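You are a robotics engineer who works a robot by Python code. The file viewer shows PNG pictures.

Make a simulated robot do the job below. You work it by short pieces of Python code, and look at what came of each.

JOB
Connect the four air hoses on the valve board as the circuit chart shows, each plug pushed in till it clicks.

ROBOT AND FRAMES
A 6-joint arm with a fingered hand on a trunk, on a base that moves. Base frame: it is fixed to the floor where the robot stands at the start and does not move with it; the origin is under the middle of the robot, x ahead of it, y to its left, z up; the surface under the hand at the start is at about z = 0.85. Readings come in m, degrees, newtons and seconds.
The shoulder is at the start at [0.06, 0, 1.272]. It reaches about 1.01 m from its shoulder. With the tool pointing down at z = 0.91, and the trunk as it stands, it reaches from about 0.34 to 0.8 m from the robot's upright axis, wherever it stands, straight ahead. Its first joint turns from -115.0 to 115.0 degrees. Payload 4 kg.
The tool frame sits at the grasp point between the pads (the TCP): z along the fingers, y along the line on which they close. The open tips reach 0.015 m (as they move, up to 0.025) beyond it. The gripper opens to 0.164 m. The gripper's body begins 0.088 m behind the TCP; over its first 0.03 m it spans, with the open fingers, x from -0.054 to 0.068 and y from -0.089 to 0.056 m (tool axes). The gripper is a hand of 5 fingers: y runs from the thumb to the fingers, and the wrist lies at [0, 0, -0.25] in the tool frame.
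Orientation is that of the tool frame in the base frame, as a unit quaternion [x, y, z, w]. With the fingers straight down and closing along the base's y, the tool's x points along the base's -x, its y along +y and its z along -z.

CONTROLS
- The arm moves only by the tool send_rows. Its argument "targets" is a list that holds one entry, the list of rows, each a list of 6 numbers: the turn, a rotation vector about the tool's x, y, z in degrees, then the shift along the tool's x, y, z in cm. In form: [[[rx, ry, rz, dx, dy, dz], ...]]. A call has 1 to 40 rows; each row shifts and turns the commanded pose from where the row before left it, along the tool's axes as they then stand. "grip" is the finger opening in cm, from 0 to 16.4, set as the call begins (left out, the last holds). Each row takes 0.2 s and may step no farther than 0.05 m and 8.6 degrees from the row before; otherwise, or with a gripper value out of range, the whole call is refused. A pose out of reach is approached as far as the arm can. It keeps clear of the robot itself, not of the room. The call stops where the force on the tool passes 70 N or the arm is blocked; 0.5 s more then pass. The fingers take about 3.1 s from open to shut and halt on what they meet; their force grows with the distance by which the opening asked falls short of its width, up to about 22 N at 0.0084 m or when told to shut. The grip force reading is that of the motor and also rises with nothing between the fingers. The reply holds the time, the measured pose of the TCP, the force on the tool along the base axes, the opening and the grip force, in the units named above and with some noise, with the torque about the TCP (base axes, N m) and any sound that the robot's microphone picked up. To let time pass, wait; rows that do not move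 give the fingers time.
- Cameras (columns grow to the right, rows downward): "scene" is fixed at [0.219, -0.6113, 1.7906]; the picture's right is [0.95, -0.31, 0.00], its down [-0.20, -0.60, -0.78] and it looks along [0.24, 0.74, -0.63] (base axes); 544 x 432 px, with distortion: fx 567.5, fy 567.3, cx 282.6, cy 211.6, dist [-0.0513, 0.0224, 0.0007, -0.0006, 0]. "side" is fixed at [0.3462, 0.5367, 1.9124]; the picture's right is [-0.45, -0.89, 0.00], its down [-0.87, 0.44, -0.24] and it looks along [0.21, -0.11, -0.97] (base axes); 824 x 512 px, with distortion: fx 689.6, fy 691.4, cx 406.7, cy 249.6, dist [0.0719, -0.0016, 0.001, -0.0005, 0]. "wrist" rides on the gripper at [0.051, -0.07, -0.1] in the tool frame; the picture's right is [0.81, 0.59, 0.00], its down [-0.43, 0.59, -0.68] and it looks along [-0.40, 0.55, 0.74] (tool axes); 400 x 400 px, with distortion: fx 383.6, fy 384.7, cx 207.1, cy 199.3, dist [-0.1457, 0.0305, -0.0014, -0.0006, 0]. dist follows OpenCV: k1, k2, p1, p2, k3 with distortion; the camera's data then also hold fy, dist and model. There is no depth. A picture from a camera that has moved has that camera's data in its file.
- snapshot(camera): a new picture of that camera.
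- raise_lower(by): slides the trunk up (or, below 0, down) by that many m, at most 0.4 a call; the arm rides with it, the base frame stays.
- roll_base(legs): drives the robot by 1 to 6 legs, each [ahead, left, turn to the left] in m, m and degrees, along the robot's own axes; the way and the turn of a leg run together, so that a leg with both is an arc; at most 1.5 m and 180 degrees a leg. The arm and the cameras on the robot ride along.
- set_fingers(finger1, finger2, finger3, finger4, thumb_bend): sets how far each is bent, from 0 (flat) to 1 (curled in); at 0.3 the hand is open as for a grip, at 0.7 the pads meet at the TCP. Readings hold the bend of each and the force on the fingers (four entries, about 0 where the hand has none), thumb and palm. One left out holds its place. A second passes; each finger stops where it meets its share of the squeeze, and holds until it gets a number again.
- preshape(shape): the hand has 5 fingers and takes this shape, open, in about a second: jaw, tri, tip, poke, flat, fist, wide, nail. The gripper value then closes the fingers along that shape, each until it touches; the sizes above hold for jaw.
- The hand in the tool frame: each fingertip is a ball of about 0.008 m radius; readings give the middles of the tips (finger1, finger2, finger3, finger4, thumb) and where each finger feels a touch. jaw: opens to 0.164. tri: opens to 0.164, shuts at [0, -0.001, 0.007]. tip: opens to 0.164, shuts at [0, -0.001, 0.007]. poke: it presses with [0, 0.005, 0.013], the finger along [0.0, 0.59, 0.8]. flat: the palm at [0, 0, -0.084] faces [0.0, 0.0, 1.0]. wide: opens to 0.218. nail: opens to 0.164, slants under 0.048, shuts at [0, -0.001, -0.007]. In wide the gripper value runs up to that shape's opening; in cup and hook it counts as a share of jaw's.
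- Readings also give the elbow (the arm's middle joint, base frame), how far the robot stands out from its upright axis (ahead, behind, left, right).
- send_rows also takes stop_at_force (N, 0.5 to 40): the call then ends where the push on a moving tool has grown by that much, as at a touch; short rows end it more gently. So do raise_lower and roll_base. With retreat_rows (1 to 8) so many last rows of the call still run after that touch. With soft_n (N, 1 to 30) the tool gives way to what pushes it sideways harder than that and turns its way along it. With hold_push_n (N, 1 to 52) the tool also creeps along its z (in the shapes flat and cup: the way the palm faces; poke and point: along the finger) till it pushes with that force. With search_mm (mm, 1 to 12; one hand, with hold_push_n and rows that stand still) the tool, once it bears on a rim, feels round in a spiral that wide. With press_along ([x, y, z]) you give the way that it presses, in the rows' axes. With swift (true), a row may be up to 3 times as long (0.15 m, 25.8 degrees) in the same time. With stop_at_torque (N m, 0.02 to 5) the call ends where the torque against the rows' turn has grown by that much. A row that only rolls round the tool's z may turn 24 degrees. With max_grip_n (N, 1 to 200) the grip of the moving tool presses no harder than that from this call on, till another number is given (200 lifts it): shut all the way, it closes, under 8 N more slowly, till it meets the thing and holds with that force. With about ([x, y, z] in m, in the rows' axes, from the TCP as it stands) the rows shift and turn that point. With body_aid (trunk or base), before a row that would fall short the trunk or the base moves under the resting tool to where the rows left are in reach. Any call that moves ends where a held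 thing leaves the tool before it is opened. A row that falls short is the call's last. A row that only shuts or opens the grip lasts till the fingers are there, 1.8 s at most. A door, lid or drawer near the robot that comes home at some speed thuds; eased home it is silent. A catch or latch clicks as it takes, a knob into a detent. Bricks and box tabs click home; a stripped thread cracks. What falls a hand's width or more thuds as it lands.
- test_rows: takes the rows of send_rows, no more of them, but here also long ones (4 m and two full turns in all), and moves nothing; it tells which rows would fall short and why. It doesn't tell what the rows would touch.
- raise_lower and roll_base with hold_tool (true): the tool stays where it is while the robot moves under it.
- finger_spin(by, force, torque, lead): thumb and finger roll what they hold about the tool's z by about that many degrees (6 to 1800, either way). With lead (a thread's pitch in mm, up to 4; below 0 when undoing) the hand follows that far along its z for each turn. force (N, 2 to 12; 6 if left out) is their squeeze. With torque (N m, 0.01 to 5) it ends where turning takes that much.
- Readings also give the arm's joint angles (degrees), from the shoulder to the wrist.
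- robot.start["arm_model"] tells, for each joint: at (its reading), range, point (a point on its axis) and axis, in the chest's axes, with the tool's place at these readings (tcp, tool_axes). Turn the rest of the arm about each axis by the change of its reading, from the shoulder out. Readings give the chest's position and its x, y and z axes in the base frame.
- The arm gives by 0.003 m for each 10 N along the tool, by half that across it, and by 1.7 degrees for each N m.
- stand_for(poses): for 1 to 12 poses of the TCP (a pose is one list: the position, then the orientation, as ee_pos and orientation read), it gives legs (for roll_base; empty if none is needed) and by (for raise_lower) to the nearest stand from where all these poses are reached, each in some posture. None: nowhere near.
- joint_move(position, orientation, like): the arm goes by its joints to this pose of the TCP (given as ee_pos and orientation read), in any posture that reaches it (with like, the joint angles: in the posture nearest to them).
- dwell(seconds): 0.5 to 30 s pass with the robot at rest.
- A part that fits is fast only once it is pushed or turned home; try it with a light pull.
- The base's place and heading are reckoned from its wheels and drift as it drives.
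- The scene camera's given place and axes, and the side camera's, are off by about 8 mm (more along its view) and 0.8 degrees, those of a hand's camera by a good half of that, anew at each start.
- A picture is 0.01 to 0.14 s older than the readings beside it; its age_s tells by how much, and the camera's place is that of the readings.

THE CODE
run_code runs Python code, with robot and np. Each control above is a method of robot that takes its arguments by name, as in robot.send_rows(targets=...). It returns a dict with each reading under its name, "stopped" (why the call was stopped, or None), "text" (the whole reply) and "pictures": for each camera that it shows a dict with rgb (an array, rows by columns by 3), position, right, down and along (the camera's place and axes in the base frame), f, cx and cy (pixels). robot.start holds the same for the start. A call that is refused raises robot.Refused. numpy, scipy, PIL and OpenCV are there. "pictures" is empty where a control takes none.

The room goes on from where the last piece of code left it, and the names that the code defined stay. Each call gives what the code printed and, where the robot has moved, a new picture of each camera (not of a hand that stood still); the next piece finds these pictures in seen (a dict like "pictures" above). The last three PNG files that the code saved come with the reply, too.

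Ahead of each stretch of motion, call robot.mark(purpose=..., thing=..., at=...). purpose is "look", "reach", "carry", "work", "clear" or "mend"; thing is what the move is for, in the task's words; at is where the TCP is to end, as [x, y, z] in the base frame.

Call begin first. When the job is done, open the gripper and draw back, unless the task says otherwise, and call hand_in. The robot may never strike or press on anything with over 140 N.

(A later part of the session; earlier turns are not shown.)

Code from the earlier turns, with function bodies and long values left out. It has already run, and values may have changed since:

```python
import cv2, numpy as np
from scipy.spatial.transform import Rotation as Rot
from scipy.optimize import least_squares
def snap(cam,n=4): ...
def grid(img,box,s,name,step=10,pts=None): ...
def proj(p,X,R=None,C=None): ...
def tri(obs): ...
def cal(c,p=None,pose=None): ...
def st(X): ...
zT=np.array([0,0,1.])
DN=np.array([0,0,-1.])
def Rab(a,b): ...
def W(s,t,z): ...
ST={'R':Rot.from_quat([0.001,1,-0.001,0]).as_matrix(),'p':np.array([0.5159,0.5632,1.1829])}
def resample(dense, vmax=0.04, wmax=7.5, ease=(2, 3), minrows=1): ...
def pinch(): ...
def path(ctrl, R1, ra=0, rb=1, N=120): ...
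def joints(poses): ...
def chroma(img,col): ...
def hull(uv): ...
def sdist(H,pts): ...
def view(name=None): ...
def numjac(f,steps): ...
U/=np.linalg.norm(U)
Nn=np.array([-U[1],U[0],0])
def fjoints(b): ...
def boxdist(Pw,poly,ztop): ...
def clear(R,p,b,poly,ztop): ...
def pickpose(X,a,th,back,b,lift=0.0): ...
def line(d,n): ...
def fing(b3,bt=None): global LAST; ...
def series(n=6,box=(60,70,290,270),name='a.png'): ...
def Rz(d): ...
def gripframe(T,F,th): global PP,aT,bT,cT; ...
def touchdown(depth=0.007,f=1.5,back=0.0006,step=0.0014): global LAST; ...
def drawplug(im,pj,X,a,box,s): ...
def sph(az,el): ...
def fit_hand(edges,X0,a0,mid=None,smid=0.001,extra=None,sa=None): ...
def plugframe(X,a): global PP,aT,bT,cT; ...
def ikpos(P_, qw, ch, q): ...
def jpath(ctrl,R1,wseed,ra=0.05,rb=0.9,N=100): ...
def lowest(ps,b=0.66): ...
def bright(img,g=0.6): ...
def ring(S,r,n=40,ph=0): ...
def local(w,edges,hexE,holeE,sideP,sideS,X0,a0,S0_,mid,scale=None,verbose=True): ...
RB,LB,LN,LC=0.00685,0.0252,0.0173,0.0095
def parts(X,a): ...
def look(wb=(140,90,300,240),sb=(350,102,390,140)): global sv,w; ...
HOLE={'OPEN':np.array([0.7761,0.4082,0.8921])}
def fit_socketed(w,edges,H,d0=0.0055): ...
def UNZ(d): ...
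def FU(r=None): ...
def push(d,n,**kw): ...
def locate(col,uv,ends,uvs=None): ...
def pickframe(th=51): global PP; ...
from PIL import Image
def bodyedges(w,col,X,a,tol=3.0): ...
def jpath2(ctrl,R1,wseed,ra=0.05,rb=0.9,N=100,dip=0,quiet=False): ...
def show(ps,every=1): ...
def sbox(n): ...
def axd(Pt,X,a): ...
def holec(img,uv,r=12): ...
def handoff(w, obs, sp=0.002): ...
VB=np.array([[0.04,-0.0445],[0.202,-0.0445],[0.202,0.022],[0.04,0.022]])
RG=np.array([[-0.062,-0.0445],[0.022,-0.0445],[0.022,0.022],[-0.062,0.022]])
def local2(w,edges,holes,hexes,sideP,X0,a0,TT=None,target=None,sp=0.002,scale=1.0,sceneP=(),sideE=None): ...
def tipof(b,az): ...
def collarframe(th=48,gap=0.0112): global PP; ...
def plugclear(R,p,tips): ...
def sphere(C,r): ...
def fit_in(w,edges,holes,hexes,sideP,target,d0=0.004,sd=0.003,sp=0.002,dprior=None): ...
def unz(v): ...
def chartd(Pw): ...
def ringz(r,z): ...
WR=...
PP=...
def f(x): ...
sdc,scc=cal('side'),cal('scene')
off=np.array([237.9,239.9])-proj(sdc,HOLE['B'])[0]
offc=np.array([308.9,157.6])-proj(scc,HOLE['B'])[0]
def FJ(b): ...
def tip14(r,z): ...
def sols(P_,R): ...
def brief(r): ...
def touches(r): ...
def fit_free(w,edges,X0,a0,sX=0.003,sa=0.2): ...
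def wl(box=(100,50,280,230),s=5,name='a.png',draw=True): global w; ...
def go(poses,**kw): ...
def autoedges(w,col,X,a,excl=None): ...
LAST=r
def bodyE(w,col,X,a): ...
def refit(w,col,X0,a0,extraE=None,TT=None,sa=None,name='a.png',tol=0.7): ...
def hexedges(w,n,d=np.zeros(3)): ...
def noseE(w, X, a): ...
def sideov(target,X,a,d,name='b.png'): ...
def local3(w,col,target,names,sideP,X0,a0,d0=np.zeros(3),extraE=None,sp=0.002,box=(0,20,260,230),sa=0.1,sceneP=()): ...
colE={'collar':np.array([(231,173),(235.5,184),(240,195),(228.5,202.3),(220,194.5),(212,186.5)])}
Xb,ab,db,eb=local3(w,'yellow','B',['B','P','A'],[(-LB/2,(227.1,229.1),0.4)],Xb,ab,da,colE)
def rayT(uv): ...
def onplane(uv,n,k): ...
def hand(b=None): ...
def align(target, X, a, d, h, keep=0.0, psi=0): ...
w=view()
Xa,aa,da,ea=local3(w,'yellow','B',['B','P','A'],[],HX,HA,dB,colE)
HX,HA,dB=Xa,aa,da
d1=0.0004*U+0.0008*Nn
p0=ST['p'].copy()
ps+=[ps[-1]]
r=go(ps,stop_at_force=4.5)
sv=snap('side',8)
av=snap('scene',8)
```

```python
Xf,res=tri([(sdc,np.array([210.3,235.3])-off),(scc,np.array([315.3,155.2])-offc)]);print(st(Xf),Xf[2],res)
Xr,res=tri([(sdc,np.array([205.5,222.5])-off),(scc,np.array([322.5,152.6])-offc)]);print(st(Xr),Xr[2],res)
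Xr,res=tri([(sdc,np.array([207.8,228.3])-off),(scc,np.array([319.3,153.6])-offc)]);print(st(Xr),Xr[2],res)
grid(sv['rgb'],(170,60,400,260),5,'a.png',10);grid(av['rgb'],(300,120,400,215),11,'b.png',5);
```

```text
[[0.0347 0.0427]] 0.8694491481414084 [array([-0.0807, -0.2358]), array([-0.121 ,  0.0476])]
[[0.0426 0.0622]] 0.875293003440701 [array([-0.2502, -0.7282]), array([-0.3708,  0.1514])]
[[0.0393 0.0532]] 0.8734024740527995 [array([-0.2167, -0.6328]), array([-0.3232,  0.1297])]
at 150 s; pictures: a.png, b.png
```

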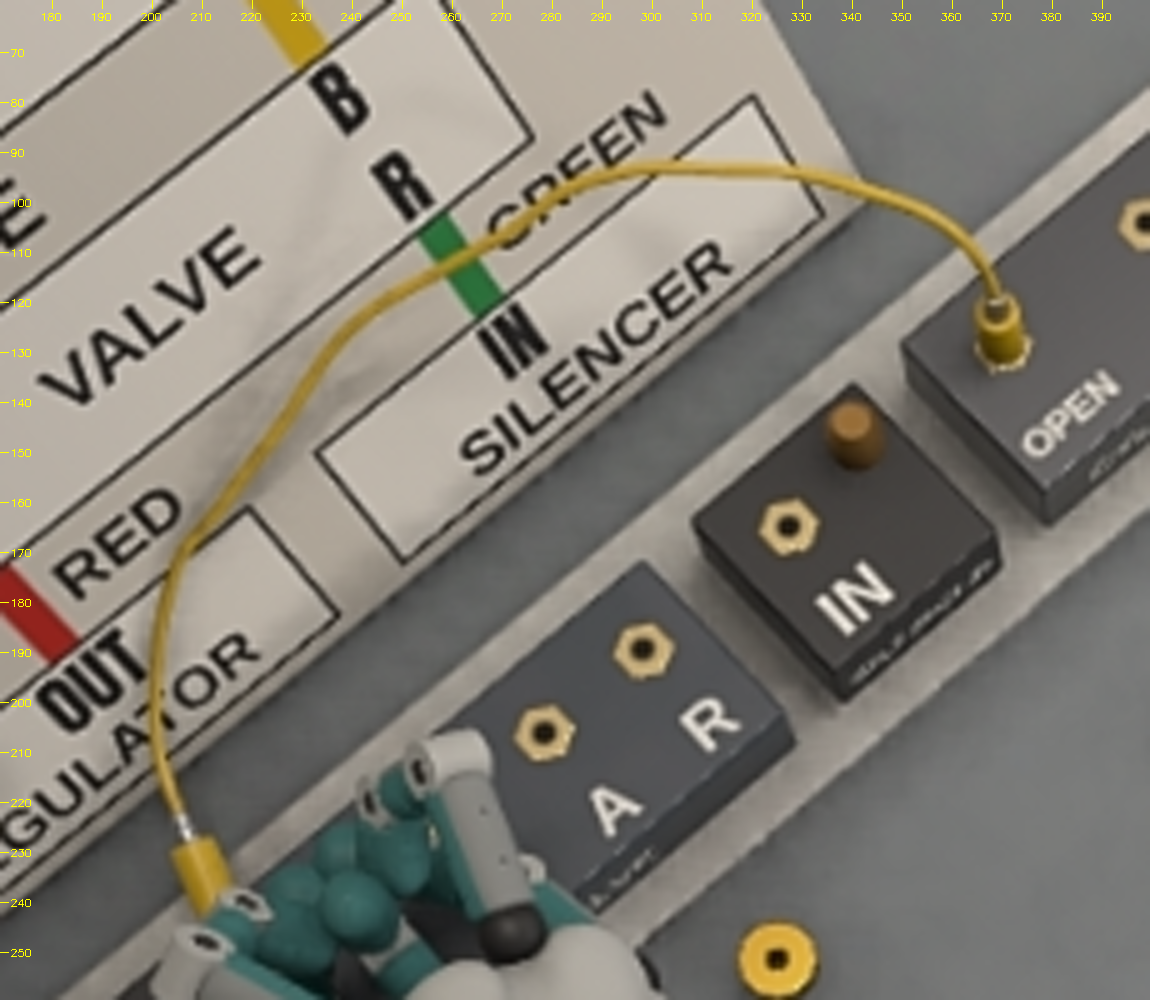

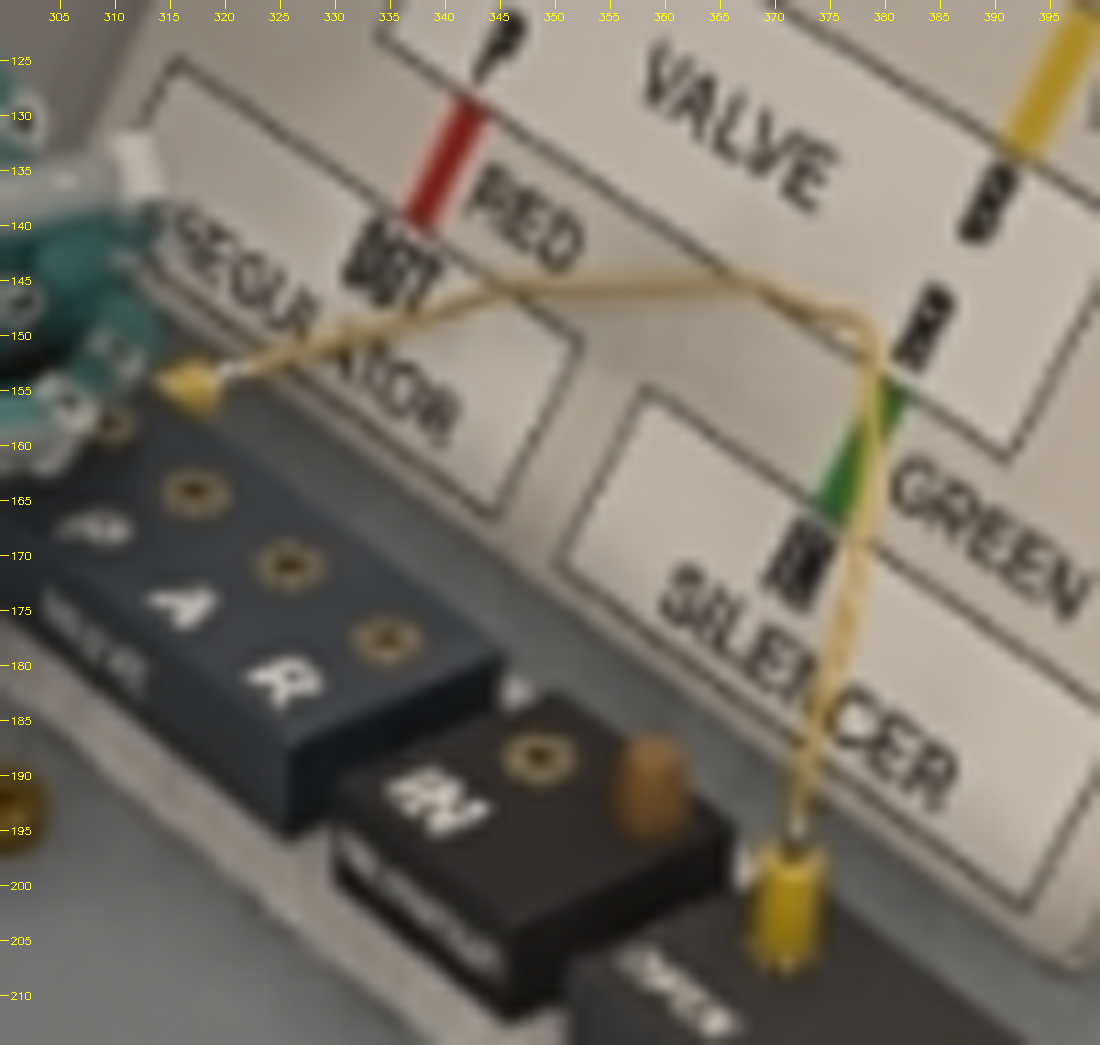

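```python
Xf=W(0.0352,0.0425,0.869);af=-0.37*U-0.88*Nn+np.array([0,0,-0.29]);af/=np.linalg.norm(af)
CO=LB/2+0.0072   # pinch line behind the body's centre
Cf=Xf-af*CO;print(st(Cf),Cf[2])
ch=np.array(LAST['chest position'])
TO,FO=np.array([-0.0165,-0.0054,0.0055]),np.array([0.0169,-0.0054,0.0055])
GA=np.array([[-0.055,-0.018],[-0.019,-0.018],[-0.019,0.018],[-0.055,0.018]])
for th in (-12,-8,-4,0,4):
    gripframe(TO,FO,th);R=Rab(af,DN);p=Cf-R@PP
    print(th,sols(Cf,R),'chart',{n:round((chartd(p+Q_@R.T).min()-0.010)*1e3) for n,Q_ in hand(0.65).items()},(chartd(p+WR@R.T).min()*1e3).round())
    print('    VB',clear(R,p,0.65,VB,0.8917),'RG',min(clear(R,p,0.65,RG,0.8917).values()),'gauge',min(clear(R,p,0.65,GA,0.915).values()),boxdist(p+WR@R.T,GA,0.915).min().round(3))
```

```text
[[0.0425 0.06  ]] 0.8747552523381332
-12 [[-43, 81, 42, 147, -42, -109], [-43, 81, 42, -33, 42, 71]] chart {'f1': 12, 'f2': 15, 'f3': 33, 'f4': 23, 'th': 41} 76.0
    VB {'f1': 38.5, 'f2': 50.6, 'f3': 39.4, 'f4': -4.1, 'th': 8.4} RG 4.8 gauge 18.4 0.006
-8 [[-42, 84, 36, 154, -46, -116], [-42, 84, 36, -26, 46, 64]] chart {'f1': 12, 'f2': 11, 'f3': 30, 'f4': 23, 'th': 38} 70.0
    VB {'f1': 38.4, 'f2': 52.6, 'f3': 41.4, 'f4': -2.2, 'th': 10.1} RG 7.8 gauge 22.7 0.013
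-4 [[-41, 87, 28, -19, 52, 58]] chart {'f1': 12, 'f2': 7, 'f3': 26, 'f4': 23, 'th': 35} 63.0
    VB {'f1': 38.3, 'f2': 54.8, 'f3': 43.4, 'f4': -0.3, 'th': 12.0} RG 10.9 gauge 26.9 0.02
0 [] chart {'f1': 12, 'f2': 1, 'f3': 23, 'f4': 23, 'th': 31} 56.0
    VB {'f1': 38.3, 'f2': 56.7, 'f3': 45.3, 'f4': 1.6, 'th': 14.3} RG 14.0 gauge 30.8 0.027
4 [] chart {'f1': 12, 'f2': -4, 'f3': 19, 'f4': 23, 'th': 27} 48.0
    VB {'f1': 38.2, 'f2': 58.7, 'f3': 47.2, 'f4': 3.3, 'th': 16.6} RG 17.1 gauge 34.4 0.034
at 150 s; pictures: none, as the robot has not moved
```

```python
for yaw in (8,14):
  for roll in (-6,0,6):
    for th in (-8,-4):
        a_=Rz(yaw)@af;gripframe(TO,FO,th);R=Rot.from_rotvec(np.radians(roll)*a_).as_matrix()@Rab(a_,DN);p=Cf-R@PP
        print(yaw,roll,th,np.round([a_@U,a_@Nn],2),sols(Cf,R)[-1:],'chart',min(round((chartd(p+Q_@R.T).min()-0.010)*1e3) for n,Q_ in hand(0.65).items()),'VB',min(clear(R,p,0.65,VB,0.8917).values()),'RG',min(clear(R,p,0.65,RG,0.8917).values()),'gauge',boxdist(p+WR@R.T,GA,0.915).min().round(3))
```

```text
8 -6 -8 [-0.24 -0.93] [[-39, 77, 50, -20, 31, 52]] chart 15 VB -1.2 RG 12.5 gauge 0.024
8 -6 -4 [-0.24 -0.93] [[-38, 79, 45, -13, 37, 45]] chart 12 VB 1.1 RG 15.0 gauge 0.028
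8 0 -8 [-0.24 -0.93] [[-41, 80, 42, -24, 40, 56]] chart 13 VB 1.4 RG 10.0 gauge 0.017
8 0 -4 [-0.24 -0.93] [[-40, 84, 35, -18, 46, 49]] chart 10 VB 3.6 RG 12.7 gauge 0.021
8 6 -8 [-0.24 -0.93] [[-43, 87, 30, -27, 51, 56]] chart 10 VB 3.7 RG 7.9 gauge 0.009
8 6 -4 [-0.24 -0.93] [] chart 5 VB 5.6 RG 10.8 gauge 0.013
14 -6 -8 [-0.15 -0.95] [[-38, 76, 52, -15, 29, 42]] chart 17 VB 2.2 RG 15.5 gauge 0.028
14 -6 -4 [-0.15 -0.95] [[-38, 78, 46, -9, 35, 36]] chart 14 VB 4.8 RG 17.6 gauge 0.032
14 0 -8 [-0.15 -0.95] [[-40, 79, 46, -22, 37, 49]] chart 15 VB 4.6 RG 12.5 gauge 0.022
14 0 -4 [-0.15 -0.95] [[-40, 82, 38, -16, 43, 42]] chart 12 VB 6.7 RG 14.7 gauge 0.026
14 6 -8 [-0.15 -0.95] [[-42, 83, 37, -27, 46, 51]] chart 13 VB 6.5 RG 9.6 gauge 0.016
14 6 -4 [-0.15 -0.95] [[-41, 88, 26, -21, 53, 45]] chart 9 VB 8.5 RG 12.1 gauge 0.018
at 150 s; pictures: none, as the robot has not moved
```

```python
a_=Rz(12)@af;gripframe(TO,FO,-4);R1=Rab(a_,DN);hov=Cf+[0,0,0.028];p0=pinch()
robot.mark(purpose='mend',thing='pick up the second yellow plug from behind the blocks, by its collar',at=(Cf-R1@PP).tolist())
r=robot.set_fingers(finger1=0.645,finger4=0.645);LAST=r;brief(r)
dense=jpath2([p0+[0,0,0.025],hov+[0,0,0.04]-0.01*Nn,hov],R1,[-17,45,45],0.05,0.9)
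ps=resample(dense,vmax=0.02,wmax=7,ease=(1,3));show(ps,2)
print([(min(clear(R,p,0.65,VB,0.8917).values()),min(round((chartd(p+Q_@R.T).min()-0.010)*1e3) for Q_ in hand(0.65).values())) for R,p in ps])
```

```text
{'t': 150.9, 'ee_pos': [0.6957, 0.6617, 0.9286], 'ft_force': [-0.4, 0.3, -0.2], 'mean force': [-0.13, 0.03, 0.25], 'ft_torque': [0.02, -0.01, 0.02], 'grasp_force': 0.1, 'finger forces': [0.1, 0.1, 0.0, 0.0, 0.1, 0.1], 'joint angles': [-45.5, 64.9, 0.0, 94.5, 35.2, -51.2, -10.3]}
  bend [0.64, 0.76, 0.75, 0.64, 1.0] tips [0.0197, -0.0057, 0.0073] [-0.0188, -0.0067, 0.007] []
q0 [-46.  65.  94.  36. -51. -11.] q1 [-40.  78.  41. -17.  45.  44.] turn 63.0 direct 49.0
0 [ 0.062 -0.003] 0.927 a [-0.05 -0.45 -0.89] z [-0.02  0.92 -0.39] 0.037 [-45.  64.  95.  34. -49.  -9.]
2 [0.059 0.004] 0.935 a [-0.14 -0.61 -0.78] z [-0.13  0.83 -0.54] 0.073 [-41.  58.  95.  25. -32.   0.]
4 [0.055 0.016] 0.937 a [-0.17 -0.77 -0.61] z [-0.21  0.69 -0.69] 0.075 [-37.  57.  90.  15. -13.  11.]
6 [0.05  0.031] 0.935 a [-0.16 -0.89 -0.43] z [-0.19  0.51 -0.84] 0.073 [-36.  60.  76.   2.  11.  25.]
8 [0.045 0.048] 0.924 a [-0.16 -0.94 -0.3 ] z [-0.03  0.37 -0.93] 0.065 [-38.  69.  55. -11.  35.  39.]
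10 [0.043 0.059] 0.907 a [-0.18 -0.94 -0.29] z [ 0.07  0.35 -0.93] 0.049 [-40.  77.  42. -17.  45.  44.]
11 [0.042 0.06 ] 0.903 a [-0.18 -0.94 -0.29] z [ 0.07  0.35 -0.93] 0.045 [-40.  78.  41. -17.  45.  44.]
[(25.0, 98), (28.5, 97), (30.4, 94), (31.5, 89), (32.0, 84), (31.3, 78), (30.7, 71), (30.5, 63), (30.2, 49), (28.4, 36), (24.4, 28), (22.0, 25)]
at 151 s; pictures: scene, wrist, side
```

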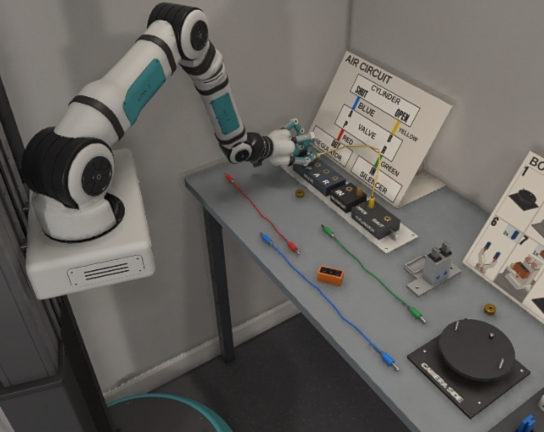

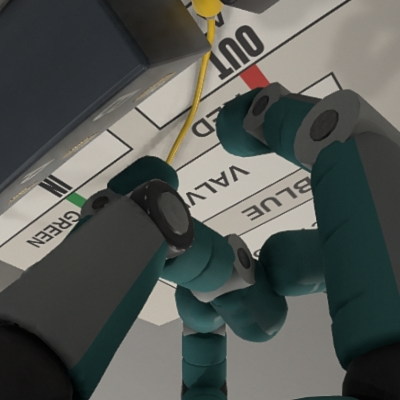

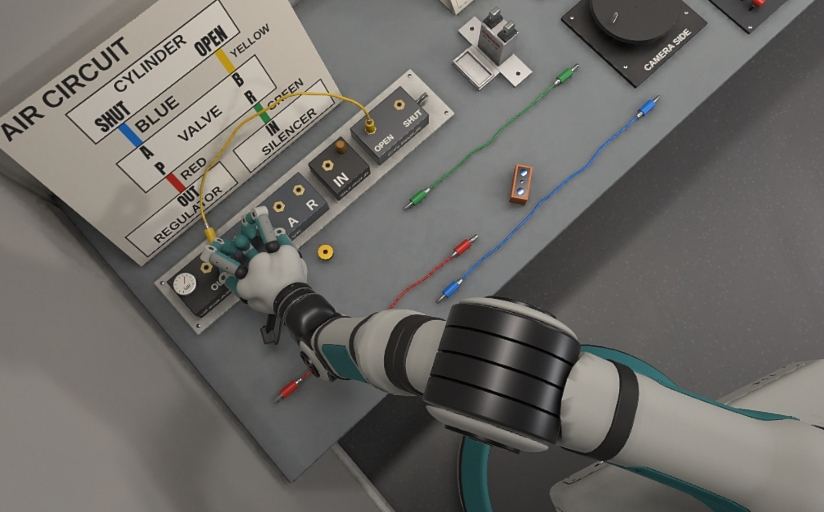

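```python
r=go(ps+[ps[-1]],max_grip_n=10)
w=view();c=cal('wrist',w,(w['est'][0],ST['p']));box=(60,10,300,230);im=grid(bright(w['rgb']),box,4,None,10);drawplug(im,lambda Q:proj(c,Q),Xf,af,box,4);Image.fromarray(im).save('a.png')
```

```text
{'t': 154.0, 'ee_pos': [0.7579, 0.7024, 0.9107], 'ft_force': [0.6, 0.2, -0.1], 'ft_torque': [-0.01, -0.03, -0.03], 'grasp_force': 0.1, 'finger forces': [0.1, 0.0, 0.0, 0.0, 0.0, 0.0], 'joint angles': [-39.8, 77.9, 0.0, 40.8, -16.2, 44.8, 43.7]}
  bend [0.64, 0.76, 0.75, 0.64, 1.0] tips [0.0197, -0.0057, 0.0073] [-0.0188, -0.0067, 0.007] []
read-cmd mm [2.  1.3 0.9] deg [0.03 0.17 0.48]
at 154 s; pictures: scene, wrist, side, a.png
```

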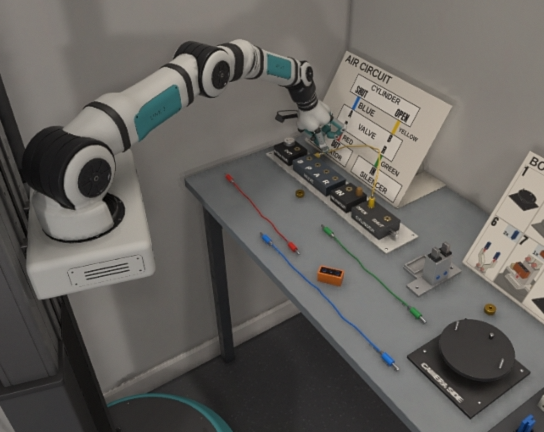

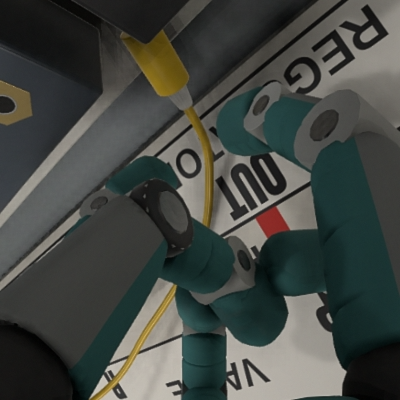

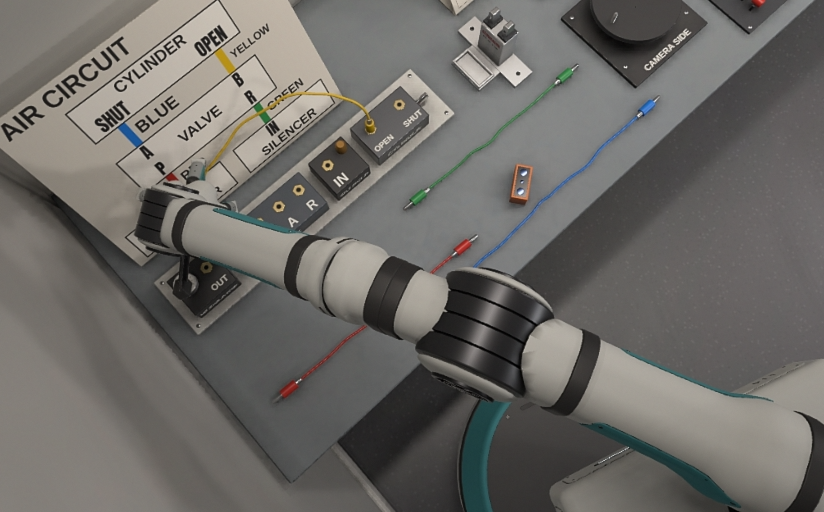

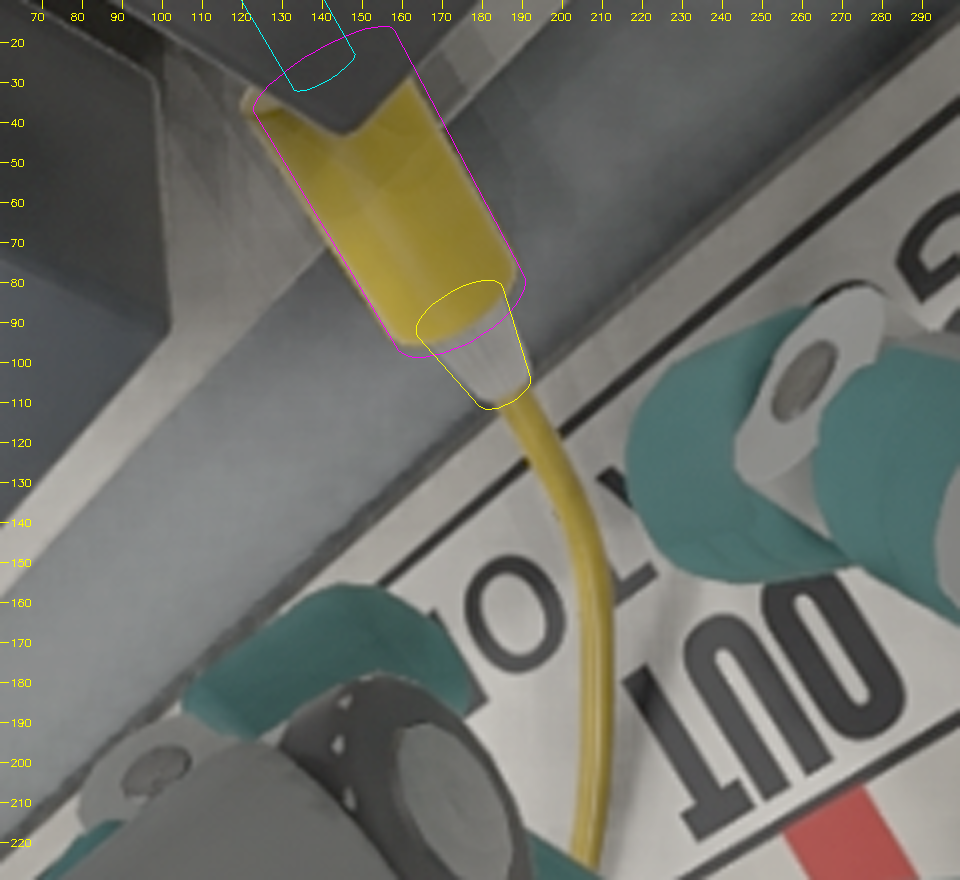

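```python
edges={'body':[(120.5,36),(126,45),(136,61),(147,78),(157,92.5),(162,95.6),(188.5,76),(184,66),(176,52),(168,38),(163,29)],'collar':[(187,87),(190,98),(192,105),(181,110),(175,103.5),(170,98)]}
Rt,pt=w['est'][0],ST['p'];c=cal('wrist',w,(Rt,pt));hb=np.array([4.5,103.7])
def f(x):
    X=x[:3];a=sph(x[3],x[4]);d=x[5:8];P_=parts(X+d,a)
    r=[(sdist(hull(proj(c,P_[n])),np.array(E_,float))-x[8])/0.6 for n,E_ in edges.items()]
    for k,us,uc in ((0,(210.3,235.3),(315.3,155.2)),(-LB/2,(207.8,228.3),(319.3,153.6)),(-LB/2-LC,(205.5,222.5),(322.5,152.6))):
        r.append((proj(sdc,X+a*k)[0]+off-us)/0.6);r.append((proj(scc,X+a*k)[0]+offc-uc)/0.7)
    r.append((proj(c,HOLE['B']+d)[0]-hb)/1.0);r.append((d-np.array([0.0005,0.0005,0]))/0.002);r.append([x[8]/0.4])
    return np.concatenate(r)
stp=[1e-4]*3+[3e-3]*2+[1e-4]*3+[0.1];s=least_squares(f,np.r_[Xf,np.arctan2(af[1],af[0]),np.arcsin(af[2]),0,0,0,0],x_scale=np.array(stp)*10,loss='soft_l1',f_scale=2,jac=numjac(f,stp));x=s.x
X2,a2,d5=x[:3]+x[5:8],sph(x[3],x[4]),x[5:8];print(unz(X2-Xf),unz(d5),np.round([a2@U,a2@Nn,a2[2]],3),x[8].round(2),np.abs(s.fun).mean().round(2),(np.sqrt(np.diag(np.linalg.inv(s.jac.T@s.jac)))*1e3).round(1))
PPC=np.array([0.0003,-0.0033,0.0035]);PP=PPC.copy();Cf=X2-a2*(LB/2+0.0062);print(unz(Cf-pinch()))
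ps=resample(path([np.r_[Cf[:2],Cf[2]+0.018],Cf],ST['R']),vmax=0.008,ease=(1,2))
print([(min(clear(R,p-d5,0.645,VB,0.8917).values()),min(round((chartd(p-d5+Q_@R.T).min()-0.010)*1e3) for Q_ in hand(0.645).values())) for R,p in ps])
```

```text
[ 0.6 -0.  -1.7] [ 0.7  1.4 -1.5] [-0.322 -0.88  -0.349] 0.07 0.65 [  0.7   0.4   1.   13.4  46.2   0.6   0.7   0.9 246.2]
[ -0.8  -2.2 -31.5]
[(18.9, 26), (14.1, 23), (9.8, 20), (5.4, 16), (2.6, 14), (1.3, 13)]
at 154 s; pictures: none, as the robot has not moved
```

```python
R1=Rz(4.5)@Rot.from_rotvec(np.radians(1.5)*a_).as_matrix()@ST['R']
ps=resample(path([np.r_[Cf[:2],Cf[2]+0.018],Cf],R1,0,0.6),vmax=0.008,ease=(1,2))
print([(min(clear(R,p-d5,0.645,VB,0.8917).values()),min(round((chartd(p-d5+Q_@R.T).min()-0.010)*1e3) for Q_ in hand(0.645).values())) for R,p in ps],joints(ps)[-1].round())
r=go(ps+[ps[-1]],stop_at_force=5)
HX,HA=ST['R'].T@(X2-ST['p']),ST['R'].T@a2
wl((80,30,280,230),5)
```

```text
[(19.4, 26), (15.7, 23), (12.4, 21), (8.2, 17), (5.7, 15), (4.4, 14)] [-40.  82.  38. -17.  43.  41.]
{'t': 155.8, 'ee_pos': [0.7563, 0.7024, 0.8794], 'ft_force': [-0.7, 1.3, -0.3], 'ft_torque': [-0.01, 0.0, -0.02], 'grasp_force': 0.1, 'finger forces': [0.0, 0.0, 0.0, 0.0, 0.0, 0.0], 'joint angles': [-40.0, 81.4, 0.0, 39.0, -17.1, 42.9, 40.7]}
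  bend [0.64, 0.76, 0.75, 0.64, 1.0] tips [0.0197, -0.0057, 0.0073] [-0.0188, -0.0067, 0.007] []
read-cmd mm [2.8 0.9 1.1] deg [ 0.15 -0.23  0.14]
at 156 s; pictures: scene, wrist, side, a.png
```

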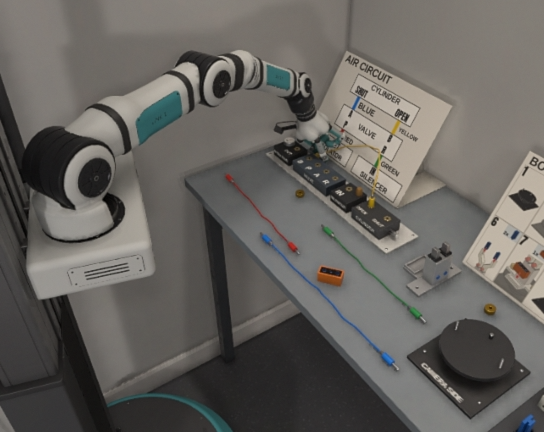

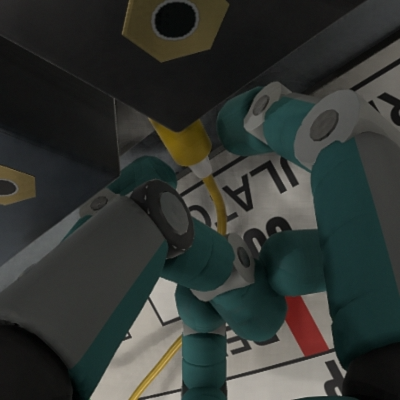

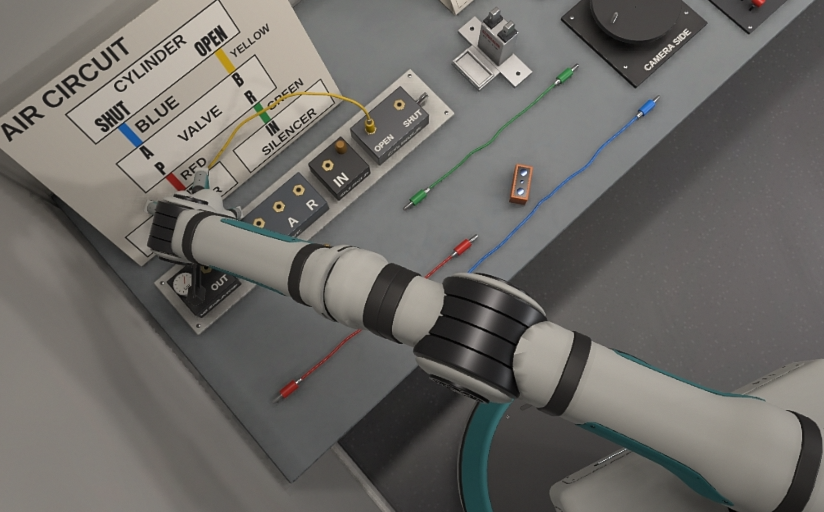

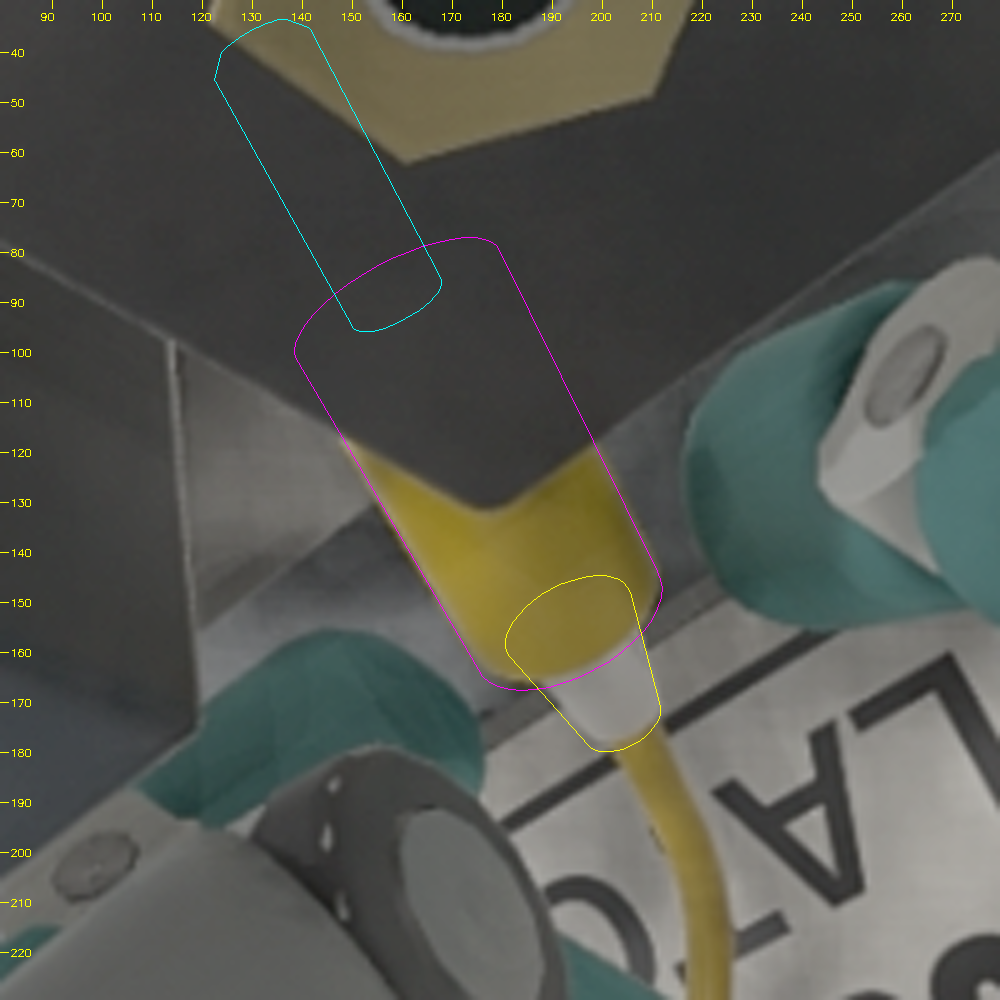

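```python
r=robot.set_fingers(finger1=0.8,finger4=0.8);LAST=r;brief(r);print(FU(r))
wl((80,30,280,230),5)
def normals(r,a):
    b=zT-a*(a@zT);b/=np.linalg.norm(b);c=np.cross(a,b)
    for k in (0,3):
        if r.get('touch') and r['touch'][k] is not None:
            v=np.array(r['touch'][k])-np.array(r['fingertips'][k]);print('  f%d'%(k+1),'force',r['finger forces'][k],'touch-tip (a,b,c) mm',np.round([v@a*1e3,v@b*1e3,v@c*1e3],1))
normals(r,HA)
```

```text
{'t': 157.1, 'ee_pos': [0.7563, 0.7025, 0.8795], 'ft_force': [0.7, 0.1, -0.3], 'mean force': [-0.1, 0.1, 0.03], 'ft_torque': [-0.02, 0.02, -0.02], 'grasp_force': 2.4, 'finger forces': [2.8, 0.0, 0.1, 2.7, 0.0, 0.0], 'joint angles': [-40.0, 81.4, 0.0, 39.0, -17.1, 42.9, 40.7]}
  bend [0.71, 0.76, 0.75, 0.71, 1.0] tips [0.0094, -0.0017, 0.0019] [-0.0106, -0.0019, 0.0024] [('touch', [[0.0035, -0.0045, 0.0013], None, None, [-0.0028, -0.0022, 0.0005], None])]
[-0.1 -0.1  0. ]
  f1 force 2.8 touch-tip (a,b,c) mm [ 1.4 -0.6  6.4]
  f4 force 2.7 touch-tip (a,b,c) mm [ 2.1 -1.9 -7.5]
at 157 s; pictures: scene, wrist, side, a.png
```

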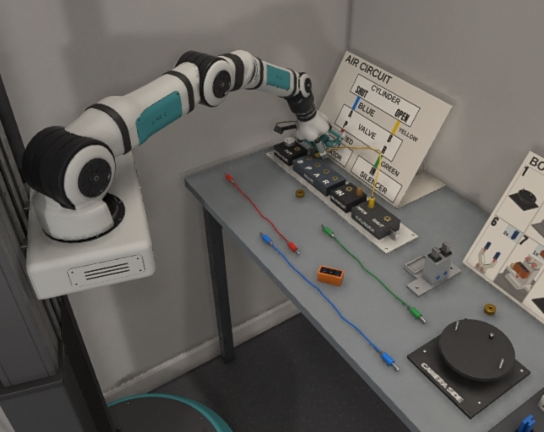

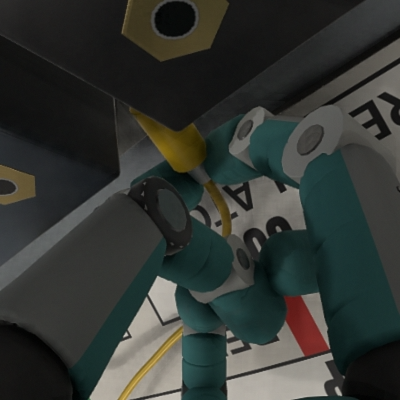

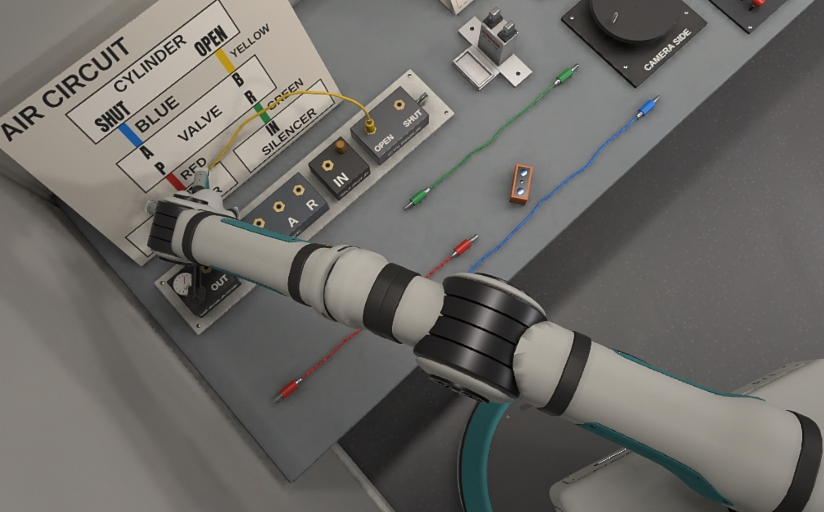

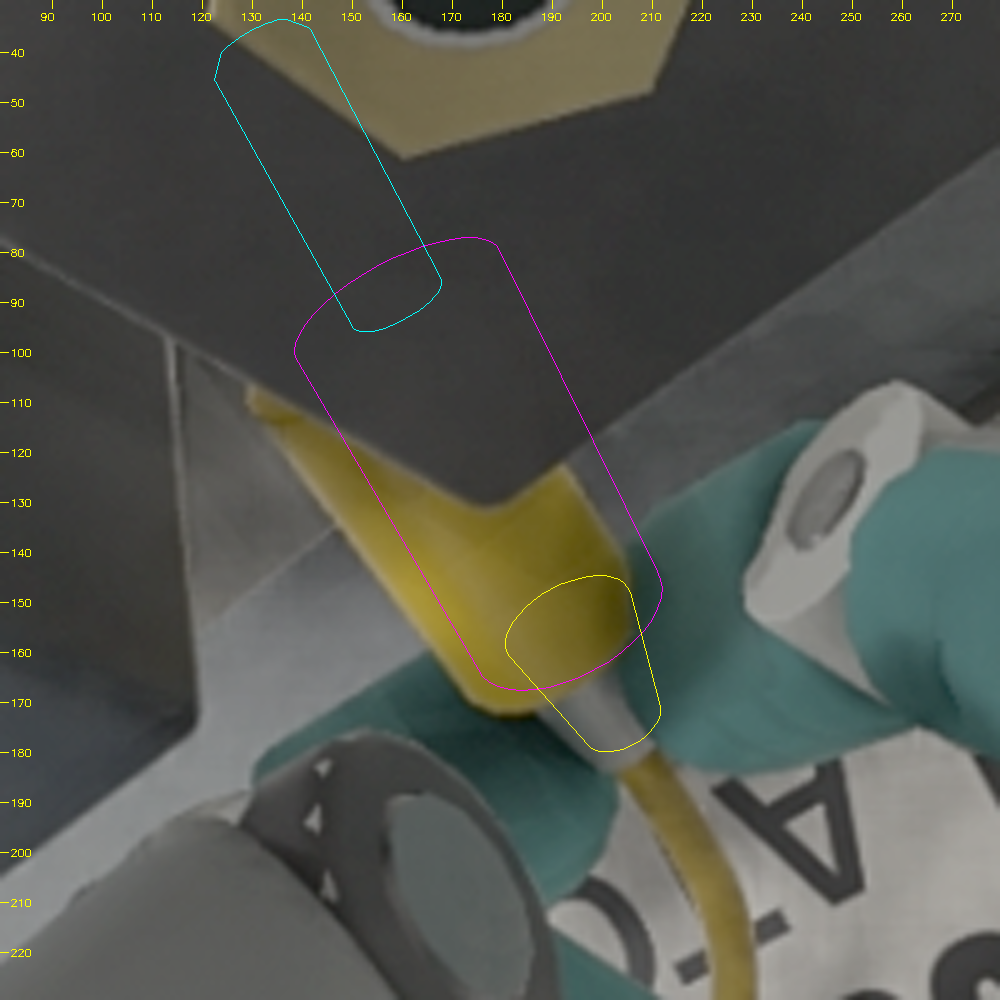

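```python
ps=resample(path([pinch()+[0,0,0.025]+0.002*Nn,pinch()+[0,0,0.055]],ST['R']),vmax=0.012,ease=(2,2))
robot.mark(purpose='mend',thing='lift the second yellow plug from behind the blocks',at=ps[-1][1].tolist())
r=go(ps+[ps[-1]]);normals(r,HA)
wl((60,20,280,230),5,draw=False)
```

```text
{'t': 159.1, 'ee_pos': [0.7539, 0.7028, 0.9344], 'ft_force': [0.7, 0.4, 0.3], 'ft_torque': [0.0, 0.01, -0.02], 'grasp_force': 2.7, 'finger forces': [2.7, 0.1, 0.0, 2.8, 0.1, 0.1], 'joint angles': [-40.0, 73.9, 0.0, 45.0, -16.7, 44.2, 40.2]}
  bend [0.71, 0.76, 0.75, 0.71, 1.0] tips [0.0094, -0.0017, 0.0019] [-0.0091, -0.0025, 0.0026] [('touch', [[0.0036, -0.0037, 0.0014], None, None, [-0.0027, -0.0015, 0.0013], None])]
read-cmd mm [0.4 1.3 1.1] deg [ 0.24 -0.3   0.15]
  f1 force 2.7 touch-tip (a,b,c) mm [ 0.6 -0.5  6.1]
  f4 force 2.8 touch-tip (a,b,c) mm [ 0.5 -1.3 -6.5]
at 159 s; pictures: scene, wrist, side, a.png
```

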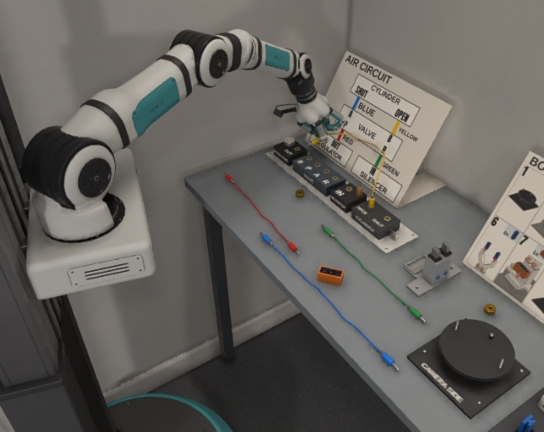

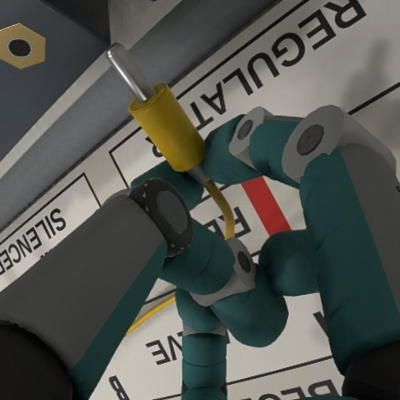

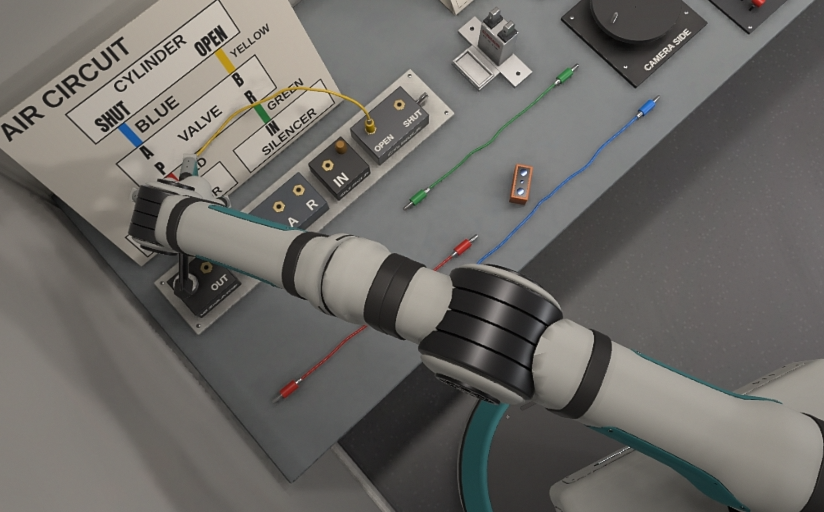

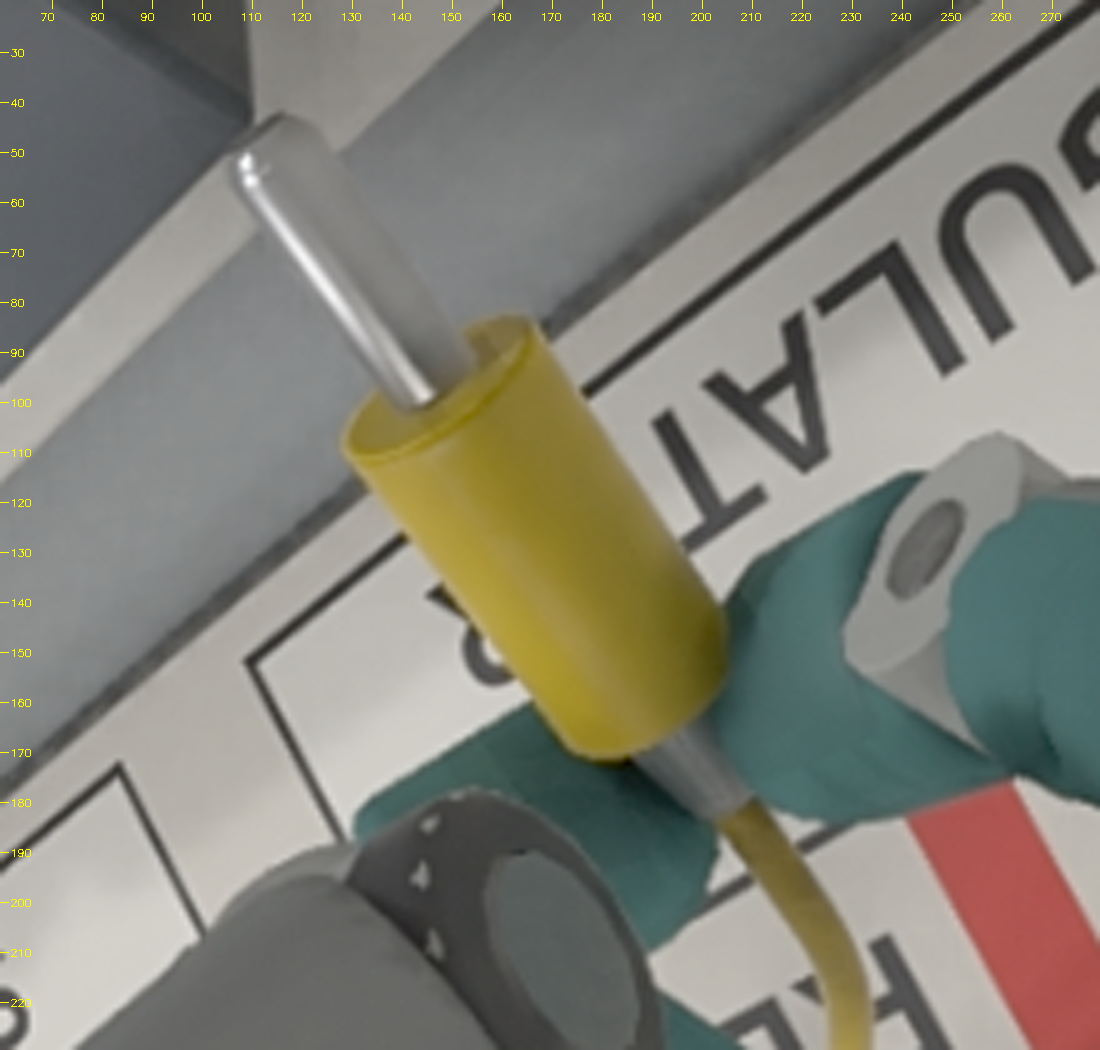

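```python
import inspect
w=snap('wrist'); sv=snap('side'); sc=snap('scene')
Image.fromarray(bright(w['rgb'])).resize((800,800),Image.BICUBIC).save('a.png')
Image.fromarray(sv['rgb'].astype(np.uint8)).resize((1648,1024),Image.BICUBIC).save('b.png')
Image.fromarray(sc['rgb'].astype(np.uint8)).resize((1088,864),Image.BICUBIC).save('c.png')
print(LAST['text'])
```

```text
t: 159.1
ee_pos: [0.7539, 0.7028, 0.9344]
orientation: [0.632, 0.753, 0.134, 0.127]
ft_force: [0.7, 0.4, 0.3]
ft_torque: [0.0, 0.01, -0.02]
finger_gap: 0.0386
grasp_force: 2.7
shape: fingers
bend: [0.71, 0.76, 0.75, 0.71, 1.0]
finger forces: [2.7, 0.1, 0.0, 2.8, 0.1, 0.1]
fingertips: [[0.0094, -0.0017, 0.0019], [0.0157, 0.0216, -0.0317], [-0.0165, 0.0223, -0.0301], [-0.0091, -0.0025, 0.0026], [0.0, 0.0276, -0.042]]
touch: [[0.0036, -0.0037, 0.0014], -, -, [-0.0027, -0.0015, 0.0013], -]
joint angles: [-40.0, 73.9, 0.0, 45.0, -16.7, 44.2, 40.2]
elbow: [0.3799, 0.4493, 1.3337]
joints allow a turn about the tool's z of: [130.0, -210.0]
trunk travel left (down, up): [-0.8, 0.19]
robot x, y, heading: [0.0472, 0.225, 0.0]
stands out: [0.767, 0.329, 0.545, 0.309]
chest position: [0.0511, 0.23, 1.272]
chest axes: [[1.0, -0.0018, -0.0019], [0.0018, 1.0, -0.0027], [0.0019, 0.0027, 1.0]]
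at 159 s; pictures: a.png, b.png, c.png
```

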